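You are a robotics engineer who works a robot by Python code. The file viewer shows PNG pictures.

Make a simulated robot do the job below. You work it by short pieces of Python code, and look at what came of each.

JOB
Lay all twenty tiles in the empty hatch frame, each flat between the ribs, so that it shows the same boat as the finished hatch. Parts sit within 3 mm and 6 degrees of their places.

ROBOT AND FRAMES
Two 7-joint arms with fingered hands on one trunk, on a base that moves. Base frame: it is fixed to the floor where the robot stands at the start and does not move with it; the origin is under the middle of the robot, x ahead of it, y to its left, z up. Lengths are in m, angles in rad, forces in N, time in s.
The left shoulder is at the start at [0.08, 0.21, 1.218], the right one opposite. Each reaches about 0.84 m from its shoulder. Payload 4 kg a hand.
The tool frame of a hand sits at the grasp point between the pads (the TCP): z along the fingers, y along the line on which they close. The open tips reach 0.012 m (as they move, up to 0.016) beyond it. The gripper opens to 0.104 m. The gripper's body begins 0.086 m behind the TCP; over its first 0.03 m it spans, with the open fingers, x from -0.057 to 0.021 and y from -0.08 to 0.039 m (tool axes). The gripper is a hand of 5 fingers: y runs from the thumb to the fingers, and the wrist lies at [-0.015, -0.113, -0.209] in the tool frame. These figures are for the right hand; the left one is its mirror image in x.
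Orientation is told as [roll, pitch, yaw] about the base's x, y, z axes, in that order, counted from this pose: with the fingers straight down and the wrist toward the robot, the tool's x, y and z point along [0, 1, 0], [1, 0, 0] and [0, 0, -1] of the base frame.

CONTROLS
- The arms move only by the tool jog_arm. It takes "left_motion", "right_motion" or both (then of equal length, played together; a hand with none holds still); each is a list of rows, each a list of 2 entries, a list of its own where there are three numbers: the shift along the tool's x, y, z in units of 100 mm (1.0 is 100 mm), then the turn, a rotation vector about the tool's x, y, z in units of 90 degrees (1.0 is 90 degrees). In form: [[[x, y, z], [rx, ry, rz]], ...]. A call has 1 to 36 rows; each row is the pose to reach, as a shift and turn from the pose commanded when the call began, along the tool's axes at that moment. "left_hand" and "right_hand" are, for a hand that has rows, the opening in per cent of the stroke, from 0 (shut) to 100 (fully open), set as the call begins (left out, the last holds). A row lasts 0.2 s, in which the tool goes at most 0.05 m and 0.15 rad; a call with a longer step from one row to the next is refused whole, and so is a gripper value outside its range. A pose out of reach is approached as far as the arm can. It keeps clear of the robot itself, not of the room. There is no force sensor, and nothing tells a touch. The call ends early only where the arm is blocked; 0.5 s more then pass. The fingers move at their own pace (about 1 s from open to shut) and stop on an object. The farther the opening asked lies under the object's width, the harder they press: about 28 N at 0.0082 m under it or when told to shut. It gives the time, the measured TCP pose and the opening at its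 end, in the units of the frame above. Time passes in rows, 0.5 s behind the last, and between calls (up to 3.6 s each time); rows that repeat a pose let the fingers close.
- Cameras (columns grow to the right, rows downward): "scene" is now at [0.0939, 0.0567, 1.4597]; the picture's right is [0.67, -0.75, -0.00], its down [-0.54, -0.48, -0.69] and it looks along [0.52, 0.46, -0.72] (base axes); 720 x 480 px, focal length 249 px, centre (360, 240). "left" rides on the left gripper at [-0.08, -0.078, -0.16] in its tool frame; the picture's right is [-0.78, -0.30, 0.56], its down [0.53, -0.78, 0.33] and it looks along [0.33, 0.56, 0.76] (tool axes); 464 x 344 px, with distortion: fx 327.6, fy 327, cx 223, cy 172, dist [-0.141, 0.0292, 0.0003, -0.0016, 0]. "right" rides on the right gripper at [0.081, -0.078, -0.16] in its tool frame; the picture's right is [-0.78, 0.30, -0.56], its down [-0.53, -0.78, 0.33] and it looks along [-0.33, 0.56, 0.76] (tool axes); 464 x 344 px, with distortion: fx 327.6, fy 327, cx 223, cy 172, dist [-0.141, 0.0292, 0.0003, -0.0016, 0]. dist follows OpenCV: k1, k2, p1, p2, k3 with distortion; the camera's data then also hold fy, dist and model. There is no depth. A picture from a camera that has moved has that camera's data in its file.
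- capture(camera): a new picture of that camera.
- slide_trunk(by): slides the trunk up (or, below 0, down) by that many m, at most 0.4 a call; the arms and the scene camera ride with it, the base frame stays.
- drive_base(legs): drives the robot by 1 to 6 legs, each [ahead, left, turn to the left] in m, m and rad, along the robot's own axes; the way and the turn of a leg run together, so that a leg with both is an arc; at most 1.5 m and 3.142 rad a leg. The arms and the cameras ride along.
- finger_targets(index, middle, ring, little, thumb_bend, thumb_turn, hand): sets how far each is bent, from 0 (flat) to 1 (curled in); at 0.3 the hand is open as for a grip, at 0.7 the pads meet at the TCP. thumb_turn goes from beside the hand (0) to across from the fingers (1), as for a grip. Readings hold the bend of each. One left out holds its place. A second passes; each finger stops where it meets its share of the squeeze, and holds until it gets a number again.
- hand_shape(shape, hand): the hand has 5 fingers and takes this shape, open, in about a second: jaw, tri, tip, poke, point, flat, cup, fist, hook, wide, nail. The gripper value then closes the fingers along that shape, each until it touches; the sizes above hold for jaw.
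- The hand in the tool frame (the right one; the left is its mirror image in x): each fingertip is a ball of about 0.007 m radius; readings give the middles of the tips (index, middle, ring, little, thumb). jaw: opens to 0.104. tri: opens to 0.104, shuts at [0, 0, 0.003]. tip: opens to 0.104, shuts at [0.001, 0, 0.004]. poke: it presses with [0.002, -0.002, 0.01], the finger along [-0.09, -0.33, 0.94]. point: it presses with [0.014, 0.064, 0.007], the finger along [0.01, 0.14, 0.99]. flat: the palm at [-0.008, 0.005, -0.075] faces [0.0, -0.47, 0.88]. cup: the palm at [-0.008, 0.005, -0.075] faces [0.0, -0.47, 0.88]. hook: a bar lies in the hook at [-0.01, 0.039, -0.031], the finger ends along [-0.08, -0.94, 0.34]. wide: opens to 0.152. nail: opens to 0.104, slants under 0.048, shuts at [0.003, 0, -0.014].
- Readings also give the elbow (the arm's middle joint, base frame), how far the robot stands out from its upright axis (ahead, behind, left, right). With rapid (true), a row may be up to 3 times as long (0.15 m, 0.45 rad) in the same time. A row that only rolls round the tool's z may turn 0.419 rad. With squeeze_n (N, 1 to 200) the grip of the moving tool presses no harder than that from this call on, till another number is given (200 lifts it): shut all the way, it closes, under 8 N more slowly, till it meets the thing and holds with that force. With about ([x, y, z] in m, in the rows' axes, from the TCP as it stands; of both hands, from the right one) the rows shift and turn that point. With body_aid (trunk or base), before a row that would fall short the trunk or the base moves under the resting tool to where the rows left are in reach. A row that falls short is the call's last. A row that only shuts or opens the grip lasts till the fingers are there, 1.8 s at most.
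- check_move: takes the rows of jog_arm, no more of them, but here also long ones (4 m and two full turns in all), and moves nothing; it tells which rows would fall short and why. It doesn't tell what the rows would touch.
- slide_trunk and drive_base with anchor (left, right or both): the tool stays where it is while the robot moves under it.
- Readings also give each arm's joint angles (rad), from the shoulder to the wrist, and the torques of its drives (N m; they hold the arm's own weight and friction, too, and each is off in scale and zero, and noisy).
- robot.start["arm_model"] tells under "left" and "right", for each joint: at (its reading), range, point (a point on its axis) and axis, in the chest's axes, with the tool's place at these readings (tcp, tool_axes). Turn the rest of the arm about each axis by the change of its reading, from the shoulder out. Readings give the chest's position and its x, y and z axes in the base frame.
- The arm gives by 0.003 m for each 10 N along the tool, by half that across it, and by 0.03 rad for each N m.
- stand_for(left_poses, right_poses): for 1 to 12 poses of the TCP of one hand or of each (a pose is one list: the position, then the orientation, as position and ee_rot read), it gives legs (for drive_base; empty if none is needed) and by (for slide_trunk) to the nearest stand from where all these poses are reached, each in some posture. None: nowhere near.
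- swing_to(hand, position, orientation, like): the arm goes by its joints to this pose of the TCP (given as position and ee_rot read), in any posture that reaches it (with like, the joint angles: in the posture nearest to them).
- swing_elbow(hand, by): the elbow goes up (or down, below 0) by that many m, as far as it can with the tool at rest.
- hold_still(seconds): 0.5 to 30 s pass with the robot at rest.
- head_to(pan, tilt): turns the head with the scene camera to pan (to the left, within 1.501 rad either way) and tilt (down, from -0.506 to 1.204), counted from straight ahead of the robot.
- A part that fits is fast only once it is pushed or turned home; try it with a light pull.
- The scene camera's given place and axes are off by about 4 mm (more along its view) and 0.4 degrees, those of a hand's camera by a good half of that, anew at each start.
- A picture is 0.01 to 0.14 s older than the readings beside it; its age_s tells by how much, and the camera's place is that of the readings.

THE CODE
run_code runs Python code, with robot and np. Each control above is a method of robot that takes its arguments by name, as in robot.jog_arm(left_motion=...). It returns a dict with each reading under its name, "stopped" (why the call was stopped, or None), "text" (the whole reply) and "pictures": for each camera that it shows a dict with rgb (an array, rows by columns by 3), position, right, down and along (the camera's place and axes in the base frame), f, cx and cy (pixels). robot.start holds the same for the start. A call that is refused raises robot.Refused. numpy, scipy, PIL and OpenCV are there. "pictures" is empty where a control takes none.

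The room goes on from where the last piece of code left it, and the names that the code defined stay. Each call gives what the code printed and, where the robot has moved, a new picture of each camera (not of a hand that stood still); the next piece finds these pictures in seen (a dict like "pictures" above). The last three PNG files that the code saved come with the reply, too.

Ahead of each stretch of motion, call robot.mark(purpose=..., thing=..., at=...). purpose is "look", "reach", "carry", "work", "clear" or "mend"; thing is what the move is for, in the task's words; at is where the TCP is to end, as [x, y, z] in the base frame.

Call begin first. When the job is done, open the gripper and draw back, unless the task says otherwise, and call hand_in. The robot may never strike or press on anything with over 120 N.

Request:
begin()

```text
The code runs in /workdir/runs/start0.
t: 0.0
left_position: [0.3444, 0.4163, 1.1331]
left_ee_rot: [-0.002, 0.0, 0.001]
left_finger_gap: 0.1038
left_shape: jaw
left_bend: [0.3, 0.3, 0.3, 0.3, 0.3, 0.97]
left_fingertips: [[-0.0051, 0.0577, 0.0035], [0.0112, 0.0592, 0.0034], [0.0282, 0.0599, -0.0002], [0.0435, 0.0572, -0.0195], [0.0003, -0.0591, 0.0017]]
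left_joint angles: [-1.63, -1.161, 2.564, 1.993, 1.342, -1.972, 0.112]
left_joint torques: [0.61, -10.33, 4.37, 0.39, -0.09, 0.65, -0.04]
left_elbow: [0.0863, 0.4768, 1.0824]
right_position: [0.5592, 0.007, 1.1668]
right_ee_rot: [-0.003, 0.002, 0.0]
right_finger_gap: 0.1035
right_shape: jaw
right_bend: [0.3, 0.3, 0.3, 0.3, 0.3, 0.97]
right_fingertips: [[0.0057, 0.0581, 0.0027], [-0.0105, 0.059, 0.0034], [-0.0279, 0.0581, 0.0001], [-0.0436, 0.057, -0.0188], [0.0, -0.0598, 0.0021]]
right_joint angles: [-0.546, 1.262, 0.065, 1.351, -0.394, -1.991, 0.23]
right_joint torques: [1.18, 15.51, -1.46, 3.58, -0.2, 0.77, 0.12]
right_elbow: [0.3155, -0.0661, 1.1087]
trunk travel left (down, up): [-0.593, 0.247]
robot x, y, heading: [0.003, -0.0022, 0.003]
stands out: [0.635, 0.27, 0.546, 0.297]
chest position: [0.0035, 0.0023, 1.218]
chest axes: [[1.0, 0.0, -0.0022], [0.0, 1.0, -0.0017], [0.0022, 0.0017, 1.0]]
head pan, tilt: [0.73, 0.805]
at 0 s; pictures: scene, right, left
```

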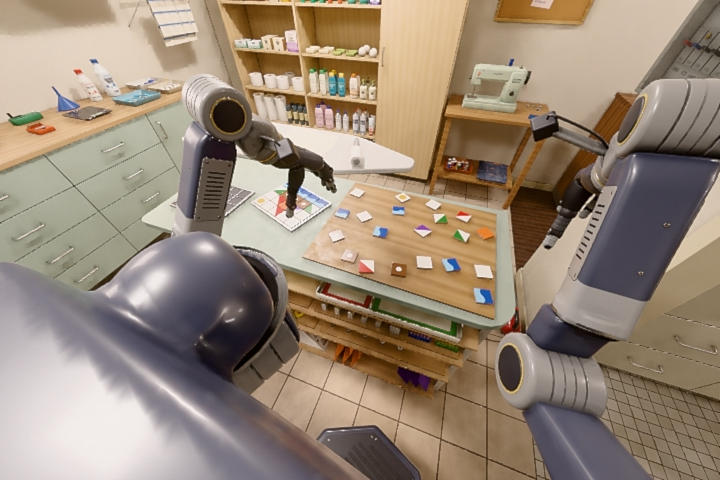

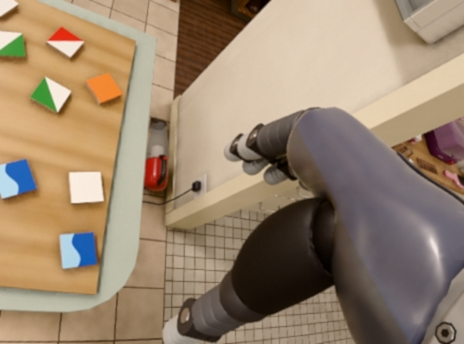

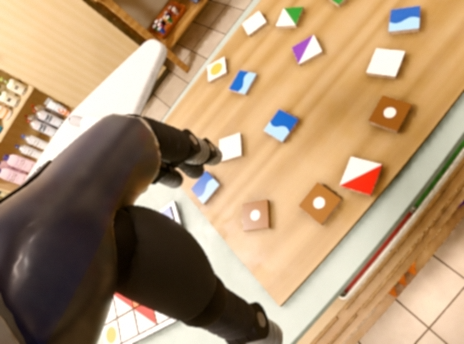

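```python
import numpy as np, cv2, os, json
from PIL import Image
print(os.getcwd())
S=robot.start
print(S.keys())
for k,v in S['pictures'].items():
    print(k,{a:(b if a!='rgb' else b.shape) for a,b in v.items()})
print(S['arm_model'])
def save(name,rgb,scale=1,box=None):
    im=Image.fromarray(np.asarray(rgb).astype(np.uint8))
    if box: im=im.crop(box)
    if scale!=1: im=im.resize((int(im.width*scale),int(im.height*scale)),Image.BICUBIC)
    im.save(name)
save('a.png',S['pictures']['scene']['rgb'],4,(130,140,530,350))
```

```text
/workdir/runs/start0
dict_keys(['stopped', 'text', 't', 'left_position', 'left_ee_rot', 'left_finger_gap', 'left_shape', 'left_bend', 'left_fingertips', 'left_joint angles', 'left_joint torques', 'left_elbow', 'right_position', 'right_ee_rot', 'right_finger_gap', 'right_shape', 'right_bend', 'right_fingertips', 'right_joint angles', 'right_joint torques', 'right_elbow', 'trunk travel left (down, up)', 'robot x, y, heading', 'stands out', 'chest position', 'chest axes', 'head pan, tilt', 'pictures', 'arm_model'])
scene {'position': array([0.0939, 0.0567, 1.4597]), 'right': array([ 6.668e-01, -7.452e-01, -2.000e-04]), 'down': array([-0.5385, -0.4816, -0.6914]), 'along': array([ 0.5152,  0.4612, -0.7224]), 'f': 249.1, 'cx': 360.0, 'cy': 240.0, 'age_s': 0.05, 'rgb': (480, 720, 3)}
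right {'position': array([0.4812, 0.0858, 1.326 ]), 'right': array([ 0.2958, -0.7766,  0.5562]), 'down': array([-0.7774, -0.5341, -0.3323]), 'along': array([ 0.5551, -0.334 , -0.7617]), 'f': 327.6, 'cx': 223.0, 'cy': 172.0, 'fy': 327.0, 'dist': array([-0.141 ,  0.0292,  0.0003, -0.0016,  0.    ]), 'model': 'radial', 'age_s': 0.026, 'rgb': (344, 464, 3)}
left {'position': array([0.2659, 0.3348, 1.2929]), 'right': array([-0.2967, -0.7768, -0.5555]), 'down': array([-0.7775,  0.5342, -0.3317]), 'along': array([ 0.5543,  0.3335, -0.7625]), 'f': 327.6, 'cx': 223.0, 'cy': 172.0, 'fy': 327.0, 'dist': array([-0.141 ,  0.0292,  0.0003, -0.0016,  0.    ]), 'model': 'radial', 'age_s': 0.038, 'rgb': (344, 464, 3)}
{'left': {'at': [-1.62996, -1.16064, 2.56319, 1.99369, 1.34233, -1.97257, 0.111], 'range': [[-1.8675, 1.8675], [-1.15192, 2.16421], [-2.56563, 2.56563], [0.03491, 2.56563], [-2.86234, 2.86234], [-2.00713, 2.00713], [-3.00197, 3.00197]], 'point': [[0.0771, 0.2078, 0.0706], [0.0773, 0.2079, 0.0006], [0.0822, 0.2904, -0.0351], [0.0825, 0.4768, -0.1339], [0.1241, 0.4477, -0.0499], [0.2243, 0.4268, 0.1265], [0.2667, 0.4269, 0.0708]], 'axis': [[-0.0022, -0.0017, 1.0], [-0.9982, 0.0591, -0.0021], [-0.0551, -0.9161, 0.3971], [0.8241, -0.2663, -0.4999], [-0.4914, 0.1027, -0.8648], [-0.0876, -0.9938, -0.0682], [-0.6053, -0.0012, 0.796]], 'slides': [False, False, False, False, False, False, False], 'tcp': [0.3387, 0.4121, -0.0823], 'tool_axes': [[-0.0005, 1.0, 0.0012], [1.0, 0.0005, 0.0044], [0.0044, 0.0012, -1.0]]}, 'right': {'at': [-0.54576, 1.26187, 0.06388, 1.35123, -0.39514, -1.99177, 0.23003], 'range': [[-1.8675, 1.8675], [-1.15192, 2.16421], [-2.56563, 2.56563], [0.03491, 2.56563], [-2.86234, 2.86234], [-2.00713, 2.00713], [-3.00197, 3.00197]], 'point': [[0.0771, -0.2122, 0.0699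], [0.0773, -0.2121, -0.0001], [0.1506, -0.1675, -0.0272], [0.3159, -0.0656, -0.1095], [0.3455, -0.055, -0.0167], [0.4396, -0.0128, 0.1594], [0.4819, -0.0127, 0.1036]], 'axis': [[0.0022, 0.0017, -1.0], [0.5191, -0.8547, -0.0003], [0.8149, 0.4951, -0.3014], [0.5016, -0.8629, -0.0611], [0.4609, 0.2068, 0.863], [0.1812, -0.9739, 0.1366], [0.6046, 0.0008, -0.7965]], 'slides': [False, False, False, False, False, False, False], 'tcp': [0.5538, 0.0025, -0.0494], 'tool_axes': [[0.0004, 1.0, 0.0013], [1.0, -0.0004, 0.0035], [0.0035, 0.0013, -1.0]]}}
at 0 s; pictures: a.png
```

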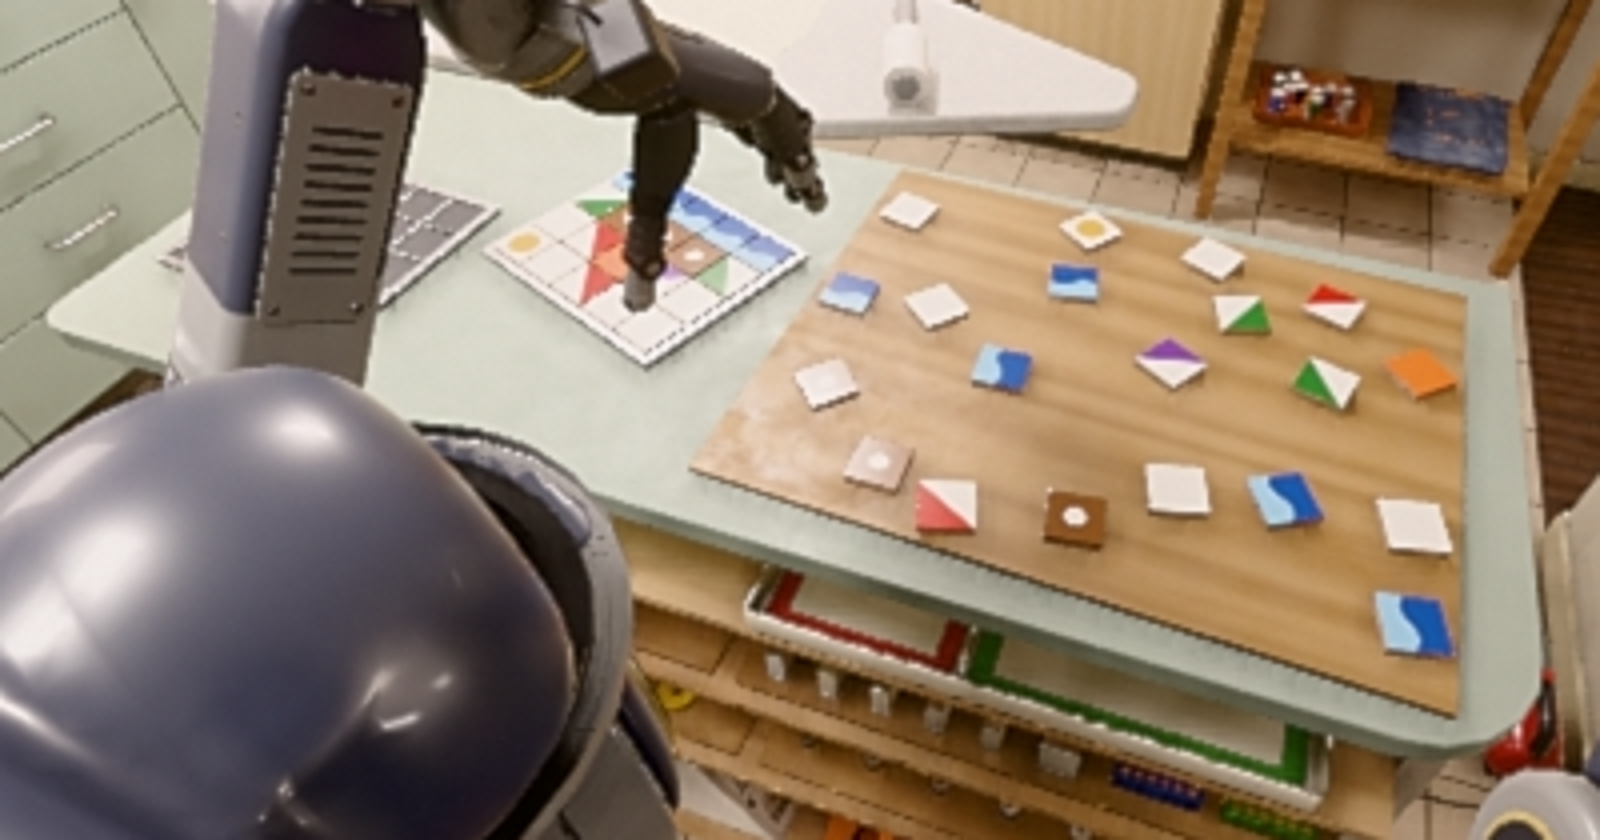

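```python
from scipy.spatial.transform import Rotation as Rot
def Kof(c):
    return np.array([[c['f'],0,c['cx']],[0,c.get('fy',c['f']),c['cy']],[0,0,1.]])
def Dof(c): return np.array(c.get('dist',np.zeros(5)),float)
def Rof(c):
    R=np.array([c['right'],c['down'],c['along']],float).T
    u,s,vt=np.linalg.svd(R); return u@vt
def rays(c,uv):
    uv=np.atleast_2d(np.array(uv,float))
    n=cv2.undistortPointsIter(uv.reshape(-1,1,2),Kof(c),Dof(c),None,None,(cv2.TERM_CRITERIA_COUNT|cv2.TERM_CRITERIA_EPS,50,1e-9)).reshape(-1,2)
    d=np.c_[n,np.ones(len(n))]@Rof(c).T
    return d/np.linalg.norm(d,axis=1)[:,None]
def onz(c,uv,z):
    d=rays(c,uv); p=np.array(c['position'])
    return p+d*((z-p[2])/d[:,2])[:,None]
def proj(c,P):
    P=np.atleast_2d(np.array(P,float))
    q=(P-np.array(c['position']))@Rof(c)
    x=q[:,0]/q[:,2];y=q[:,1]/q[:,2]
    k1,k2,p1,p2,k3=Dof(c); r2=x*x+y*y
    s=1+k1*r2+k2*r2*r2+k3*r2**3
    xd=x*s+2*p1*x*y+p2*(r2+2*x*x); yd=y*s+p1*(r2+2*y*y)+2*p2*x*y
    return np.c_[xd*c['f']+c['cx'],yd*c.get('fy',c['f'])+c['cy']]
def tri(obs):
    A=np.zeros((3,3));b=np.zeros(3)
    for c,uv in obs:
        d=rays(c,uv)[0];M=np.eye(3)-np.outer(d,d);A+=M;b+=M@np.array(c['position'])
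    P=np.linalg.solve(A,b)
    return P,[np.round(proj(c,P)[0]-uv,1) for c,uv in obs]
P0=S['pictures']; sc,rc,lc=P0['scene'],P0['right'],P0['left']
def s4(x,y): return (130+(x+.5)/4-.5,140+(y+.5)/4-.5)
print(tri([(sc,s4(1075,516)),(lc,(390,112))]))
print(tri([(sc,s4(878,461)),(lc,(319.5,202))]))
print(tri([(sc,s4(1090,229)),(lc,(217,69))]))
print(tri([(sc,s4(1420,372)),(rc,(104,87))]))
print(tri([(sc,s4(1413,525)),(rc,(86,186))]))
print(tri([(sc,s4(1413,623)),(rc,(78,249))]))
def ortho(c,z,x0,x1,y0,y1,res=0.001,interp=cv2.INTER_CUBIC):
    # picture: up=+x, left=+y
    xs=np.arange(x1,x0,-res);ys=np.arange(y1,y0,-res)
    X,Y=np.meshgrid(xs,ys,indexing='ij')
    P=np.c_[X.ravel(),Y.ravel(),np.full(X.size,z)]
    uv=proj(c,P).astype(np.float32)
    q=(P-np.array(c['position']))@Rof(c)
    bad=(q[:,2]<0.01)|(np.hypot(q[:,0],q[:,1])>q[:,2]*(1.3 if 'dist' in c else 5))
    uv[bad]=-100
    return cv2.remap(np.ascontiguousarray(c['rgb']).astype(np.uint8),uv[:,0].reshape(X.shape),uv[:,1].reshape(X.shape),interp)
```

```text
(array([0.48404413, 0.26131065, 0.89597264]), [array([-0.2,  0.1]), array([-0.2, -0.5])])
(array([0.42599424, 0.39646212, 0.90153142]), [array([ 0.1, -0.1]), array([0. , 0.3])])
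(array([0.75752985, 0.44239724, 0.90240669]), [array([-0.2,  0.5]), array([-0.7, -0.8])])
(array([0.81743266, 0.13955109, 0.8722586 ]), [array([0.9, 0.4]), array([-1.6, -1.1])])
(array([0.65562378, 0.07793981, 0.87627755]), [array([1.2, 0.5]), array([-2.2, -1. ])])
(array([0.57439946, 0.04468816, 0.87937429]), [array([1.2, 0.5]), array([-2.4, -0.8])])
at 0 s; pictures: none, as the robot has not moved
```

```python
o=ortho(sc,0.892,0.0,1.1,-0.15,1.35,0.001)
o=o.copy()
for x in np.arange(0,1.1,0.1):
    r=int((1.1-x)/0.001); cv2.line(o,(0,r),(15,r),(255,0,0),1); cv2.putText(o,'%.1f'%x,(15,r),0,0.5,(255,0,0))
for y in np.arange(-0.1,1.35,0.1):
    r=int((1.35-y)/0.001); cv2.line(o,(r,0),(r,15),(255,0,0),1); cv2.putText(o,'%.1f'%y,(r,28),0,0.5,(255,0,0))
save('a.png',o)
save('b.png',lc['rgb'],3)
save('c.png',sc['rgb'],2)
```

```text
at 0 s; pictures: a.png, b.png, c.png
```

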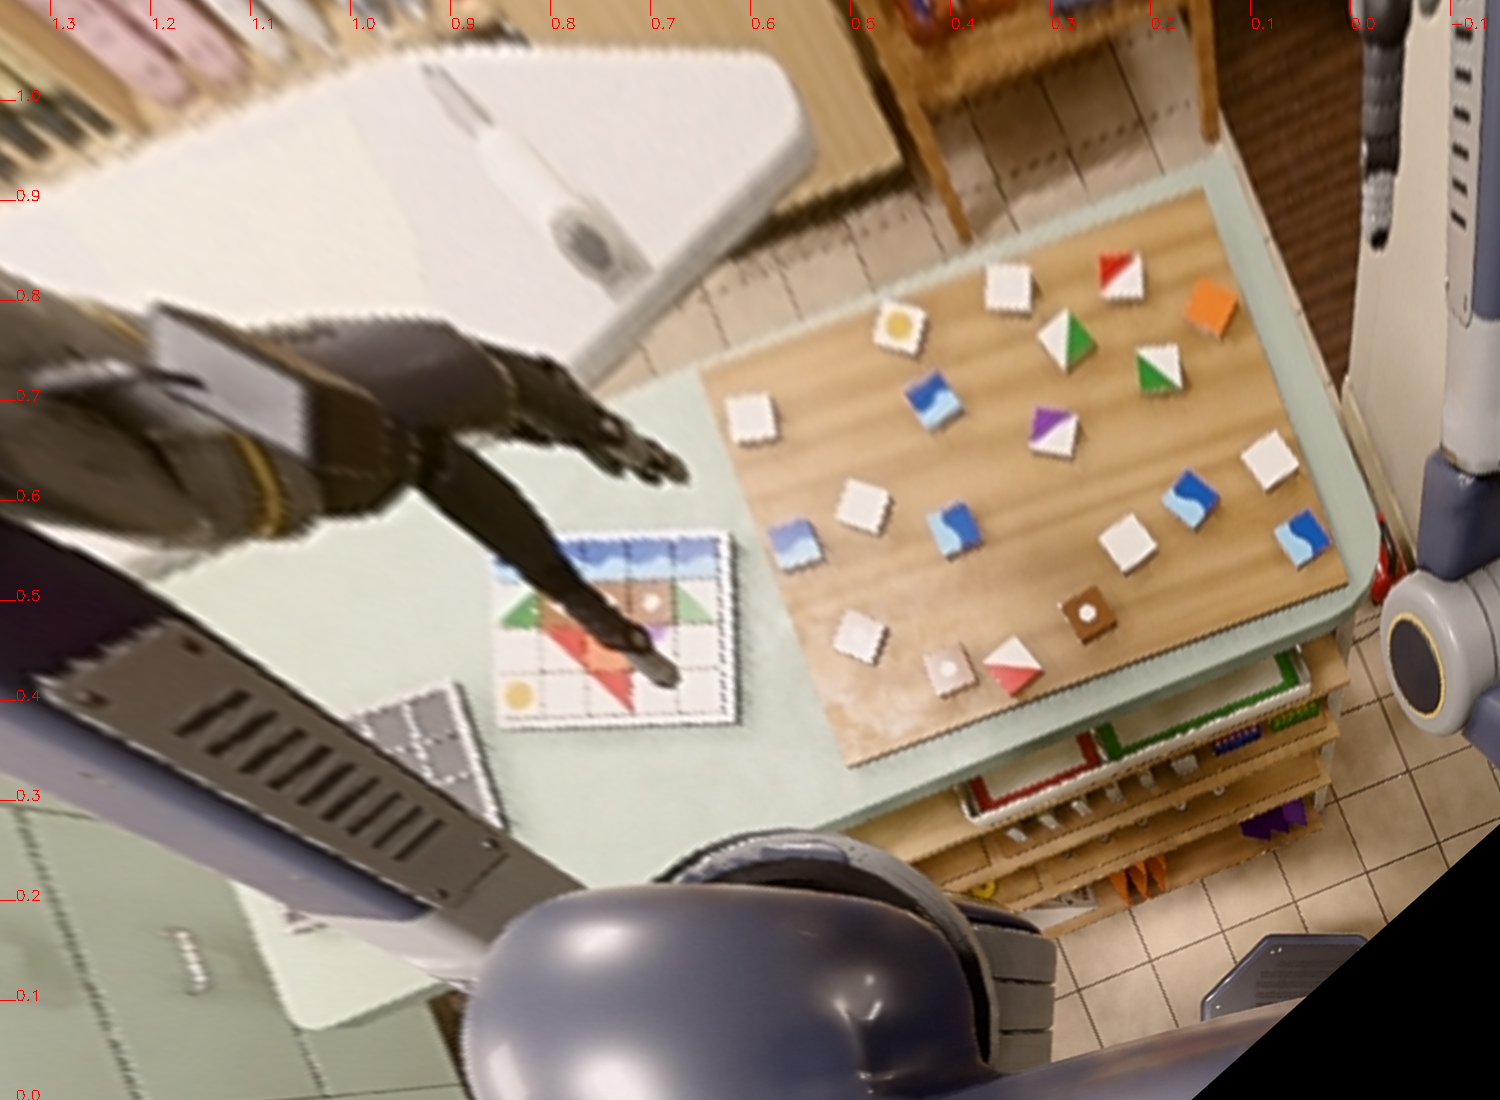

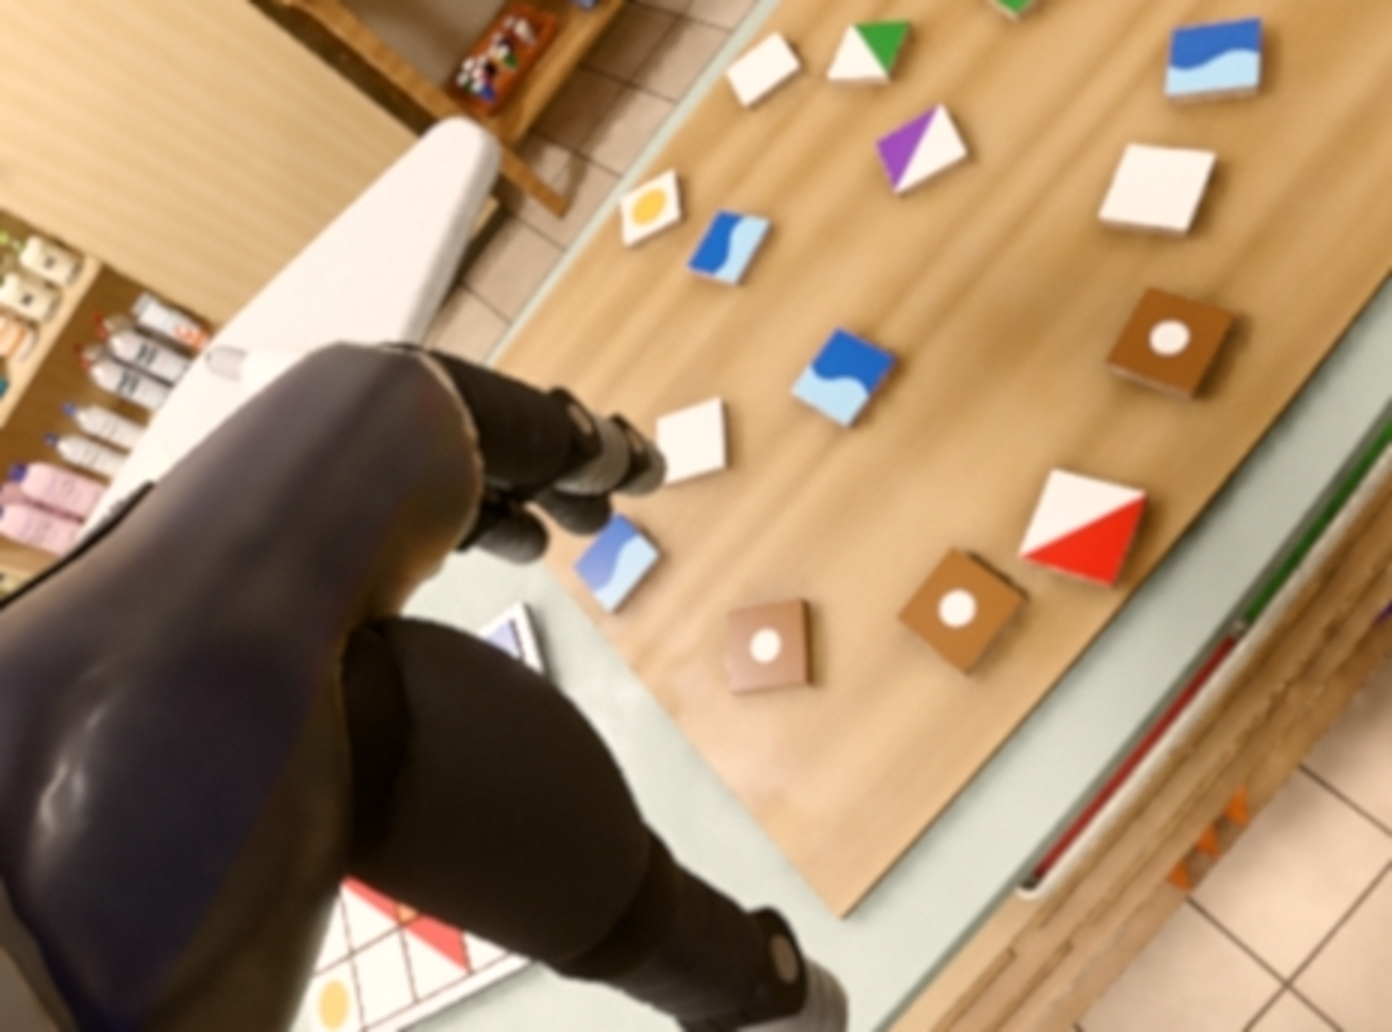

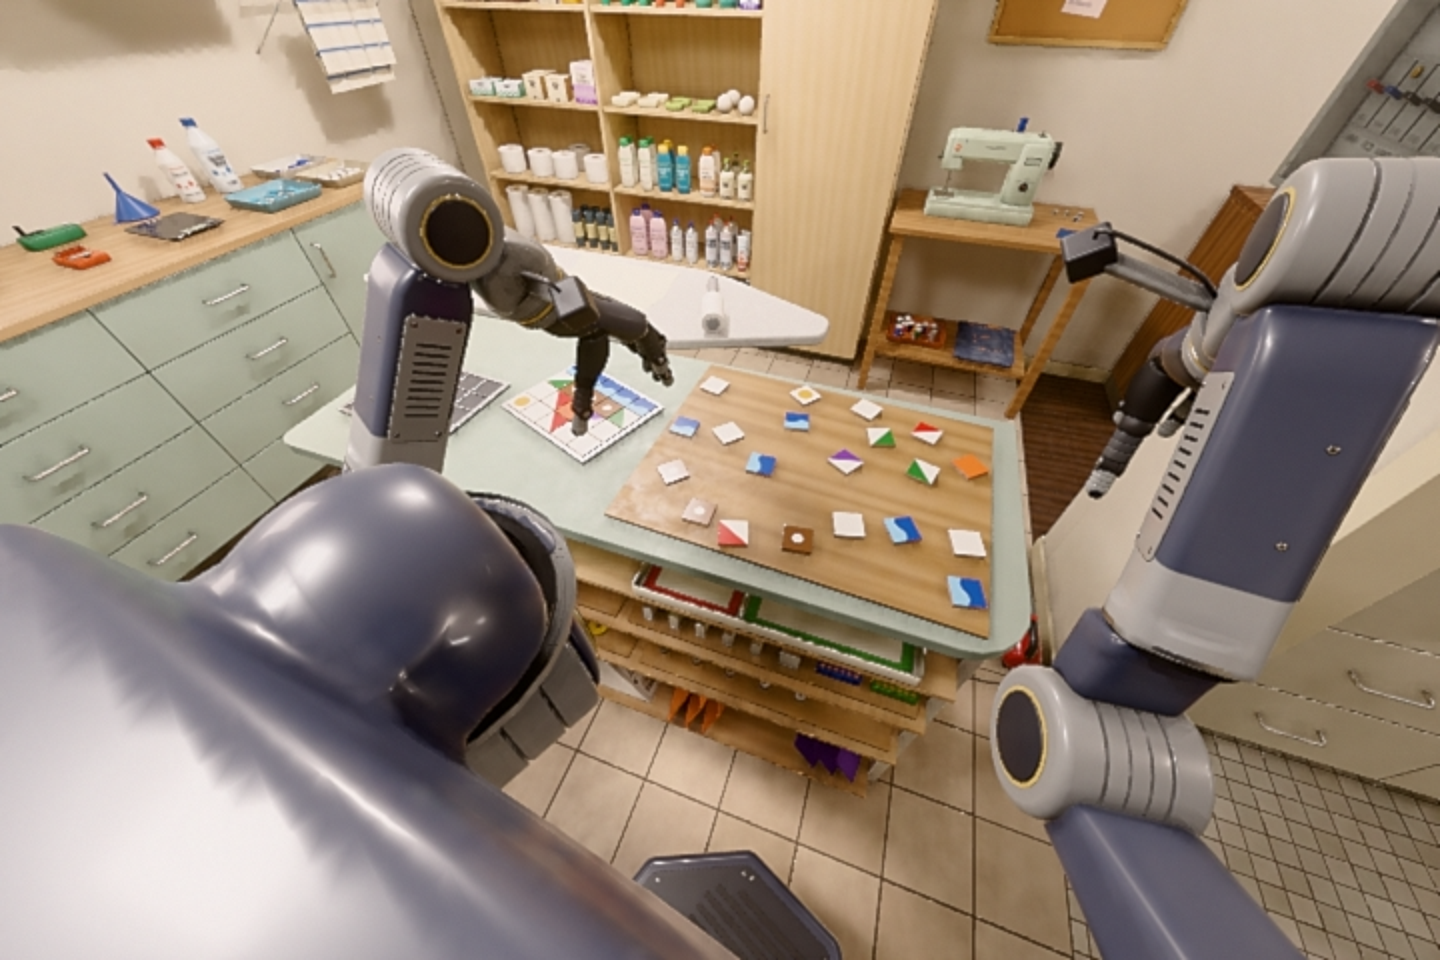

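```python
import datetime
for z in (0.1,0.2,0.3):
    print(z,np.round(onz(sc,[(316,438),(324,429),(375,426),(417,468),(420,478)],z),3).tolist())
print('counter',np.round(onz(sc,[(0,170),(183,97)],0.9),3))
print('cab floor',np.round(onz(sc,[(100,285),(160,238)],0.0),3))
print('table near edge',np.round(onz(sc,[s4(600,490),s4(1420,745),s4(60,325),s4(1530,690),s4(1510,290),s4(900,160)],0.89),3))
print('shelf',np.round(onz(sc,[(432,398),(297,347)],0.0),3),np.round(onz(sc,[(432,398),(297,347)],0.1),3))
save('a.png',sc['rgb'],4,(250,260,530,480))
```

```text
0.1 [[0.061, 0.281, 0.1], [0.105, 0.279, 0.1], [0.262, 0.119, 0.1], [0.269, -0.094, 0.1], [0.252, -0.119, 0.1]]
0.2 [[0.064, 0.265, 0.2], [0.104, 0.262, 0.2], [0.25, 0.114, 0.2], [0.256, -0.083, 0.2], [0.241, -0.106, 0.2]]
0.3 [[0.066, 0.248, 0.3], [0.103, 0.246, 0.3], [0.237, 0.11, 0.3], [0.244, -0.072, 0.3], [0.229, -0.093, 0.3]]
counter [[-0.221  1.831  0.9  ]
 [ 0.697  2.237  0.9  ]]
cab floor [[-0.385  2.042  0.   ]
 [ 0.062  2.222  0.   ]]
table near edge [[ 0.277  0.536  0.89 ]
 [ 0.487  0.011  0.89 ]
 [ 0.077  1.029  0.89 ]
 [ 0.567 -0.026  0.89 ]
 [ 0.95   0.123  0.89 ]
 [ 0.742  0.667  0.89 ]]
shelf [[ 0.555 -0.018  0.   ]
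 [ 0.259  0.691  0.   ]] [[ 0.523 -0.013  0.1  ]
 [ 0.248  0.647  0.1  ]]
at 0 s; pictures: a.png
```

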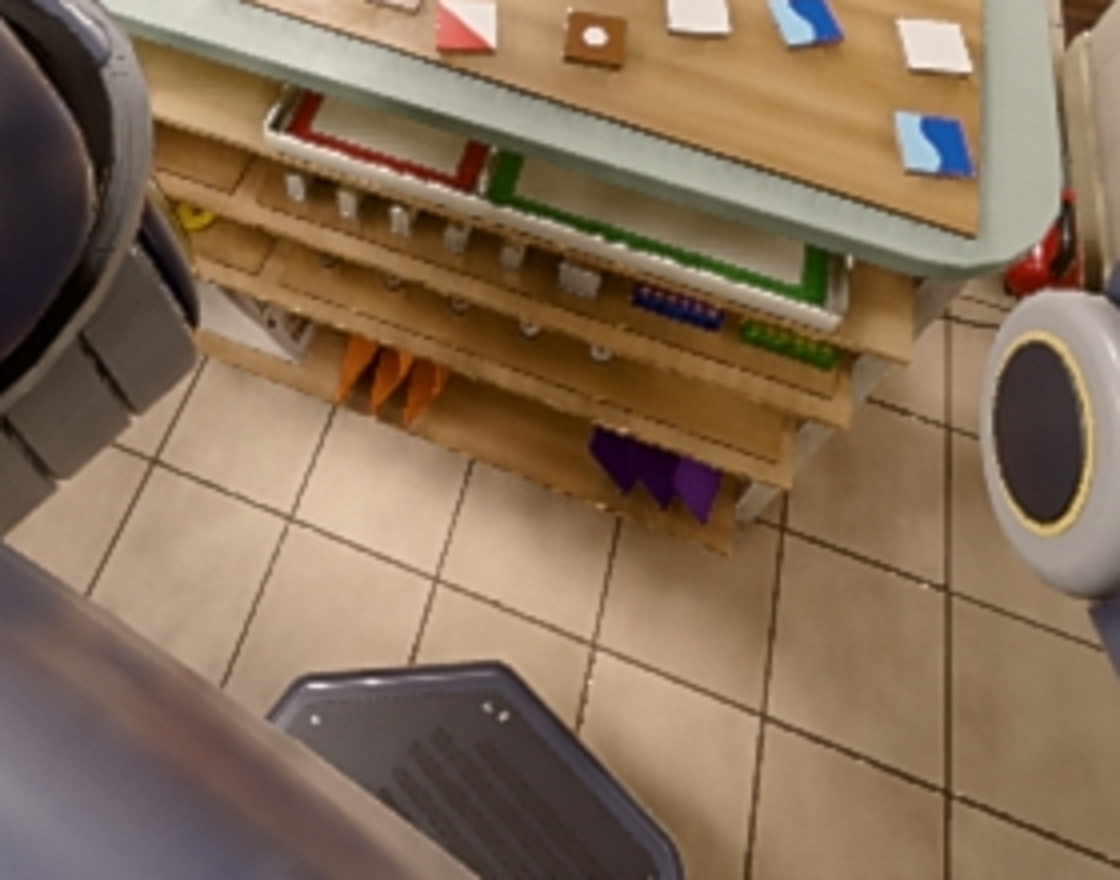

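```python
R0=np.array([[0,1,0],[1,0,0],[0,0,-1.]]).T
def Rtool(rpy): return Rot.from_euler('xyz',rpy).as_matrix()@R0
def rpy_of(R): return Rot.from_matrix(R@R0.T).as_euler('xyz')
def rotm(a,t):
    a=np.asarray(a,float);K=np.array([[0,-a[2],a[1]],[a[2],0,-a[0]],[-a[1],a[0],0]])
    return np.eye(3)+np.sin(t)*K+(1-np.cos(t))*K@K
def wrap(a): return (np.asarray(a)+np.pi)%(2*np.pi)-np.pi
class Arm:
    def __init__(s,m):
        s.q0=np.array(m['at']);s.lim=np.array(m['range']);s.p=np.array(m['point']);s.a=np.array(m['axis']);s.a/=np.linalg.norm(s.a,axis=1)[:,None]
        s.tcp=np.array(m['tcp']);R=np.array(m['tool_axes']).T;u,_,vt=np.linalg.svd(R);s.R=u@vt
        s.S=s.p[1];s.E=s.p[3];s.W=s.p[5]
        s.l1=np.linalg.norm(s.E-s.S);s.l2=np.linalg.norm(s.W-s.E)
        s.wt=s.R.T@(s.W-s.tcp)
    def fk(s,q):
        R=np.eye(3);t=np.zeros(3);pts=[]
        for i in range(7):
            pts.append(R@s.p[i]+t)
            Ri=rotm(s.a[i],q[i]-s.q0[i]);t=t+R@(s.p[i]-Ri@s.p[i]);R=R@Ri
        return R@s.tcp+t,R@s.R,np.array(pts)
    @staticmethod
    def pk1(a,u,v):
        u=u-a*(a@u);v=v-a*(a@v);return np.arctan2(a@np.cross(u,v),u@v)
    @staticmethod
    def pk2(a1,a2,u,v):
        c=a1@a2;al=(c*(a2@u)-a1@v)/(c*c-1);be=(c*(a1@v)-a2@u)/(c*c-1);x=np.cross(a1,a2)
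        g2=(u@u-al*al-be*be-2*al*be*c)/(x@x)
        if g2<0: return []
        out=[]
        for g in (np.sqrt(g2),-np.sqrt(g2)):
            z=al*a1+be*a2+g*x;out.append((Arm.pk1(a1,z,v),Arm.pk1(a2,u,z)))
        return out
    def ik(s,p,R,n=36):
        W=p+R@s.wt;d=W-s.S;D=np.linalg.norm(d)
        if D>s.l1+s.l2-0.002: return []
        d/=D;h=(s.l1**2-s.l2**2+D*D)/(2*D);r=np.sqrt(max(s.l1**2-h*h,0))
        e1=np.array([0,0,-1.]);e1-=d*(d@e1);e1/=np.linalg.norm(e1);e2=np.cross(d,e1)
        q4=np.pi-np.arccos((s.l1**2+s.l2**2-D*D)/(2*s.l1*s.l2))
        b0=np.arccos((s.E-s.S)@(s.W-s.E)/s.l1/s.l2);q4=q4-b0+s.q0[3]
        if not s.lim[3,0]<q4<s.lim[3,1]: return []
        R4=rotm(s.a[3],q4-s.q0[3]);out=[]
        for ph in np.linspace(-np.pi,np.pi,n,endpoint=False):
            E=s.S+h*d+r*(np.cos(ph)*e1+np.sin(ph)*e2)
            for t1,t2 in s.pk2(s.a[0],s.a[1],-s.a[2] if s.a[2]@(s.E-s.S)<0 else s.a[2],(E-s.S)/s.l1):
                q1=wrap(t1+s.q0[0]);q2=wrap(t2+s.q0[1])
                if not(s.lim[0,0]<q1<s.lim[0,1] and s.lim[1,0]<q2<s.lim[1,1]): continue
                R12=rotm(s.a[0],t1)@rotm(s.a[1],t2)
                t3=s.pk1(s.a[2],R4@(s.W-s.E),R12.T@(W-E));q3=wrap(t3+s.q0[2])
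                if not s.lim[2,0]<q3<s.lim[2,1]: continue
                Rw=(R12@rotm(s.a[2],t3)@R4).T@R@s.R.T
                for t5,t6 in s.pk2(s.a[4],s.a[5],s.a[6],Rw@s.a[6]):
                    t7=s.pk1(s.a[6],s.a[5],(rotm(s.a[4],t5)@rotm(s.a[5],t6)).T@Rw@s.a[5])
                    q=np.array([q1,q2,q3,q4,wrap(t5+s.q0[4]),wrap(t6+s.q0[5]),wrap(t7+s.q0[6])])
                    mg=np.minimum(q-s.lim[:,0],s.lim[:,1]-q).min()
                    if mg>0: out.append((q,E,mg,ph))
        return out
AL=Arm(S['arm_model']['left']);AR=Arm(S['arm_model']['right'])
print(AL.l1,AL.l2,AL.wt)
sol=AL.ik(np.array([0.5,0.3,-0.33]),Rtool([0,0,0.3]))
for q,E,mg,ph in sol[::4]:
    p,R,_=AL.fk(q);print(np.round(q,2),np.round(E,2),round(mg,2),round(ph,2),np.round(p,4),np.round(rpy_of(R),3))
for dz in (-0.33,-0.43,-0.53):
  print('dz',dz)
  for r in (0.3,0.35,0.4,0.45,0.5,0.55,0.6,0.65,0.7):
    s=''
    for yaw in np.arange(-180,181,15):
        sol=[x for x in AL.ik(np.array([0.077+r,0.208,dz]),Rtool([0,0,np.radians(yaw)]),24) if x[1][2]>dz+0.12 and x[2]>0.08 and x[0][5]<0]
        s+=('#' if yaw else '0') if sol else '.'
    print(r,s)
```

```text
0.30070666770126664 0.300691536295919 [ 0.01500782 -0.11347279 -0.20928349]
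[-0.38  1.97  2.43  1.8  -0.75 -0.47 -1.79] [0.33 0.1  0.12] 0.13 -2.44 [ 0.5085  0.2871 -0.3136] [-0.   0.   0.3]
[-0.58  1.75  2.18  1.8  -0.8  -0.66 -1.44] [0.32 0.05 0.06] 0.39 -2.09 [ 0.5076  0.2817 -0.3192] [0.  0.  0.3]
[-0.72  1.5   1.97  1.8  -0.77 -0.84 -1.18] [ 0.3   0.01 -0.02] 0.6 -1.75 [ 0.5056  0.2785 -0.3261] [-0.   0.   0.3]
[-0.81  1.23  1.79  1.8  -0.68 -1.01 -0.93] [ 0.27  0.   -0.1 ] 0.76 -1.4 [ 0.5029  0.2779 -0.3334] [-0.   0.   0.3]
[-0.85  0.94  1.61  1.8  -0.55 -1.16 -0.7 ] [ 0.24  0.03 -0.18] 0.76 -1.05 [ 0.4997  0.2799 -0.3403] [-0.  -0.   0.3]
[-0.82  0.66  1.39  1.8  -0.4  -1.28 -0.45] [ 0.2   0.07 -0.24] 0.72 -0.7 [ 0.4965  0.2843 -0.3459] [0.  0.  0.3]
[-0.61  0.39  1.01  1.8  -0.23 -1.36 -0.2 ] [ 0.17  0.14 -0.28] 0.64 -0.35 [ 0.4936  0.2906 -0.3496] [0.  0.  0.3]
[ 1.07  0.39 -1.01  1.8   0.15 -1.38  0.32] [ 0.13  0.31 -0.28] 0.62 0.35 [ 0.4901  0.3056 -0.3496] [-0.  -0.   0.3]
[-1.86 -0.66  1.75  1.8   0.33 -1.32  0.58] [ 0.13  0.38 -0.24] 0.01 0.7 [ 0.4899  0.3126 -0.3459] [-0.  -0.   0.3]
[-1.83 -0.8   1.63  1.8   0.41 -1.28  0.71] [ 0.13  0.42 -0.21] 0.03 0.87 [ 0.4902  0.3155 -0.3433] [ 0.  -0.   0.3]
[-1.83 -0.94  1.53  1.8   0.49 -1.22  0.83] [ 0.14  0.44 -0.18] 0.04 1.05 [ 0.4908  0.318  -0.3402] [0.  0.  0.3]
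[-1.84 -1.08  1.44  1.8   0.56 -1.16  0.95] [ 0.15  0.46 -0.14] 0.02 1.22 [ 0.4917  0.3199 -0.3369] [-0.   0.   0.3]
[ 1.23  1.37 -1.88  1.8   0.68 -1.    1.19] [ 0.18  0.49 -0.06] 0.64 1.57 [ 0.4941  0.3218 -0.3298] [-0.  -0.   0.3]
[ 1.12  1.63 -2.07  1.8   0.77 -0.83  1.43] [0.21 0.48 0.02] 0.5 1.92 [ 0.4971  0.3212 -0.3225] [-0.   0.   0.3]
[ 0.95  1.87 -2.3   1.8   0.8  -0.65  1.7 ] [0.24 0.44 0.09] 0.27 2.27 [ 0.5003  0.3179 -0.3162] [-0.  -0.   0.3]
dz -0.33
0.3 ############0############
0.35 ############0############
0.4 ############0############
0.45 .###########0###########.
0.5 ....########0#########...
0.55 ......######0#######.....
0.6 ........####0#####.......
0.65 ..........##0###.........
0.7 .........................
dz -0.43
0.3 ############0############
0.35 ############0############
0.4 ############0############
0.45 ...#########0##########..
0.5 .....#######0########....
0.55 .......#####0######......
0.6 .........###0####........
0.65 ...........#0##..........
0.7 .........................
dz -0.53
0.3 ############0############
0.35 ############0############
0.4 ...#########0##########..
0.45 ......######0#######.....
0.5 .......#####0######......
0.55 .........###0####........
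0.6 ...........#0##..........
0.65 .........................
0.7 .........................
at 0 s; pictures: none, as the robot has not moved
```

```python
TH=0.383
nU=np.array([np.cos(TH),np.sin(TH)]);nV=np.array([-np.sin(TH),np.cos(TH)])
def uv_(p): p=np.atleast_2d(p);return np.c_[p[:,:2]@nU,p[:,:2]@nV]
def xy_(u,v): return u*nU+v*nV
print(uv_(onz(rc,[(172,97),(168,228),(185,228)],0.0)))
print(uv_(onz(sc,[(520,272),(600,360),(720,398)],0.0)))
o=ortho(sc,0.0,-0.8,2.0,-1.8,1.2,0.003)
save('a.png',o)
save('b.png',rc['rgb'],2)
```

```text
[[ 1.51907581 -0.68274149]
 [ 0.81809024 -0.69882407]
 [ 0.82855795 -0.78399817]]
[[ 1.5138518  -0.70271715]
 [ 1.00765085 -1.07352713]
 [ 1.00147634 -1.59083957]]
at 0 s; pictures: a.png, b.png
```

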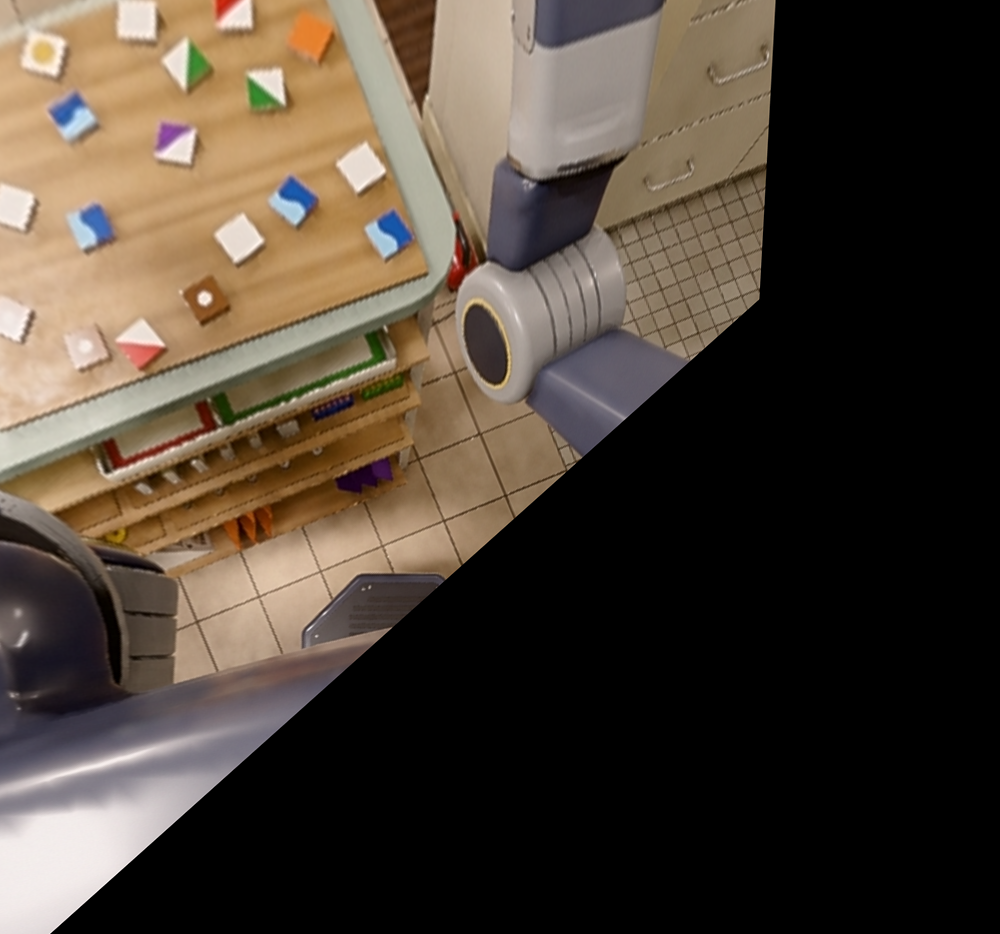

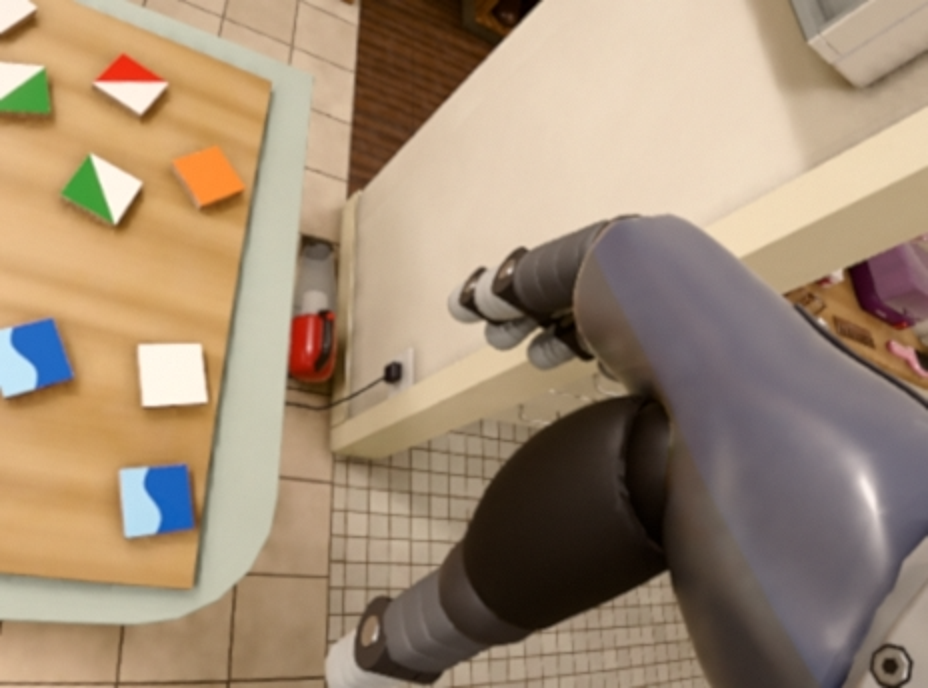

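```python
ST={'r':S}
LOG=[]
def upd(r):
    ST['r']=r
    if r.get('stopped'): print('STOPPED:',r['stopped'])
    return r
def pose(h='left',r=None):
    r=r or ST['r'];return np.array(r[h+'_position'],float),Rtool(r[h+'_ee_rot'])
def rows_from(poses,h='left',base=None):
    p0,Rr=base or pose(h);out=[]
    for p,R in poses:
        out.append([list(map(float,Rr.T@(p-p0)/0.1)),list(map(float,Rot.from_matrix(Rr.T@R).as_rotvec()/(np.pi/2)))])
    return out
def ease(n):
    # trapezoid-like smooth profile, n samples in (0,1]
    t=np.arange(1,n+1)/n
    w=np.minimum(np.minimum((np.arange(n)+1.0),(n-np.arange(n))),2.5)
    return np.cumsum(w)/w.sum()
def line(p0,R0_,p1,R1,vmax=0.045,wmax=0.135,n=None):
    rv=Rot.from_matrix(R0_.T@R1).as_rotvec();d=np.linalg.norm(p1-p0);a=np.linalg.norm(rv)
    if n is None:
        n=1
        while True:
            s=np.diff(np.r_[0,ease(n)]).max()
            if s*d<=vmax and s*a<=wmax: break
            n+=1
    return [(p0+(p1-p0)*s,R0_@Rot.from_rotvec(rv*s).as_matrix()) for s in ease(n)]
p,R=pose('right')
path=line(p,R,np.array([0.33,-0.30,1.10]),Rtool([0,0,0.0]))
rr=rows_from(path,'right')
c=robot.check_move(right_motion=rr);print(c)
```

```text
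{'stopped': None, 'text': 'every row is in reach\nright fingertips at the last pose, as now bent (base frame): [[0.386, -0.296, 1.096], [0.387, -0.313, 1.095], [0.387, -0.33, 1.099], [0.385, -0.345, 1.118], [0.269, -0.302, 1.097]]', 'every row is in reach': '', 'right fingertips at the last pose, as now bent (base frame)': [[0.386, -0.296, 1.096], [0.387, -0.313, 1.095], [0.387, -0.33, 1.099], [0.385, -0.345, 1.118], [0.269, -0.302, 1.097]], 'pictures': {}}
at 0 s; pictures: scene
```

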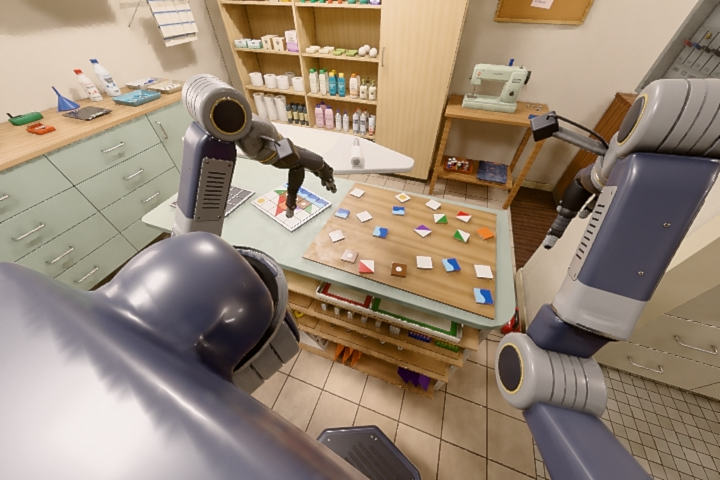

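```python
def leg_to(x,y,h,r=None):
    r=r or ST['r'];x0,y0,h0=r['robot x, y, heading'];th=float(wrap(h-h0))
    d=np.array([[np.cos(h0),np.sin(h0)],[-np.sin(h0),np.cos(h0)]])@np.array([x-x0,y-y0])
    if abs(th)>1e-4:
        a=np.sin(th)/th;b=(1-np.cos(th))/th;d=np.linalg.solve(np.array([[a,-b],[b,a]]),d)
    return [float(d[0]),float(d[1]),th]
robot.mark(purpose='clear',thing='right hand out of the way',at=[0.33,-0.30,1.10])
upd(robot.jog_arm(right_motion=rr))
xy=xy_(0.155,0.43)
robot.mark(purpose='look',thing='finished hatch and empty hatch frame',at=[0.46,0.70,1.2])
upd(robot.slide_trunk(by=0.07))
lg=leg_to(xy[0],xy[1],TH-np.pi/4);print(xy,lg)
r=upd(robot.drive_base(legs=[lg]))
print(r['text'])
```

```text
[-0.01692317  0.45676975] [-0.111335913549742, 0.4489642024407562, -0.4053981633974484]
t: 8.9
left_position: [0.4607, 0.7096, 1.2031]
left_ee_rot: [-0.004, 0.001, -0.398]
left_finger_gap: 0.1038
left_shape: jaw
left_bend: [0.3, 0.3, 0.3, 0.3, 0.3, 0.97]
left_fingertips: [[-0.0051, 0.0577, 0.0035], [0.0112, 0.0592, 0.0034], [0.0282, 0.0599, -0.0002], [0.0435, 0.0572, -0.0195], [0.0003, -0.0591, 0.0017]]
left_joint angles: [-1.632, -1.162, 2.566, 1.988, 1.342, -1.974, 0.11]
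left_joint torques: [0.04, -10.99, 4.49, 0.59, -0.09, 0.61, 0.0]
left_elbow: [0.247, 0.87, 1.1517]
right_position: [0.166, 0.055, 1.1693]
right_ee_rot: [0.0, -0.003, -0.399]
right_finger_gap: 0.1039
right_shape: jaw
right_bend: [0.3, 0.3, 0.3, 0.3, 0.3, 0.97]
right_fingertips: [[0.0057, 0.0581, 0.0027], [-0.0105, 0.059, 0.0034], [-0.0279, 0.0581, 0.0001], [-0.0436, 0.057, -0.0188], [0.0, -0.0598, 0.0021]]
right_joint angles: [-0.524, 1.731, 1.108, 2.358, -1.365, -1.939, -1.726]
right_joint torques: [1.67, 9.37, -3.43, -2.1, 0.83, -0.18, 0.1]
right_elbow: [0.2654, 0.2874, 1.3283]
trunk travel left (down, up): [-0.663, 0.177]
robot x, y, heading: [-0.0157, 0.4605, -0.409]
stands out: [0.42, 0.27, 0.547, 0.363]
chest position: [-0.0162, 0.4602, 1.2879]
chest axes: [[0.9209, -0.3899, -0.0016], [0.3899, 0.9209, -0.0018], [0.0022, 0.001, 1.0]]
head pan, tilt: [0.73, 0.805]
at 9 s; pictures: scene, right, left
```

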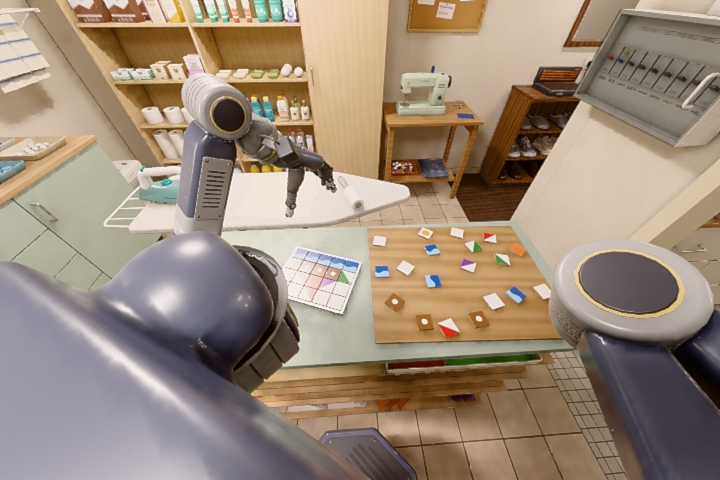

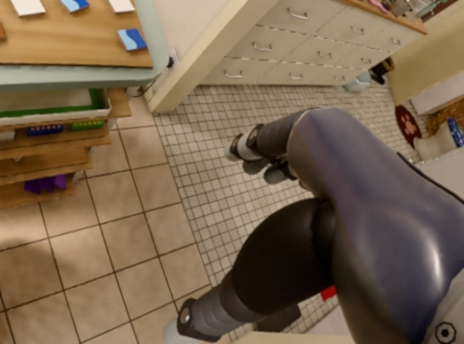

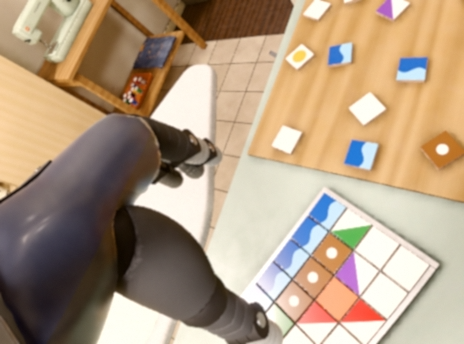

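```python
P1=dict(seen)
save('a.png',P1['left']['rgb'],5,(230,130,464,344))
save('b.png',P1['scene']['rgb'],5,(270,210,570,360))
print({k:np.round(v['position'],4) for k,v in P1.items()})
```

```text
{'scene': array([0.0892, 0.4756, 1.5289]), 'right': array([0.1248, 0.1591, 1.3274]), 'left': array([0.3585, 0.6663, 1.3631])}
at 9 s; pictures: a.png, b.png
```

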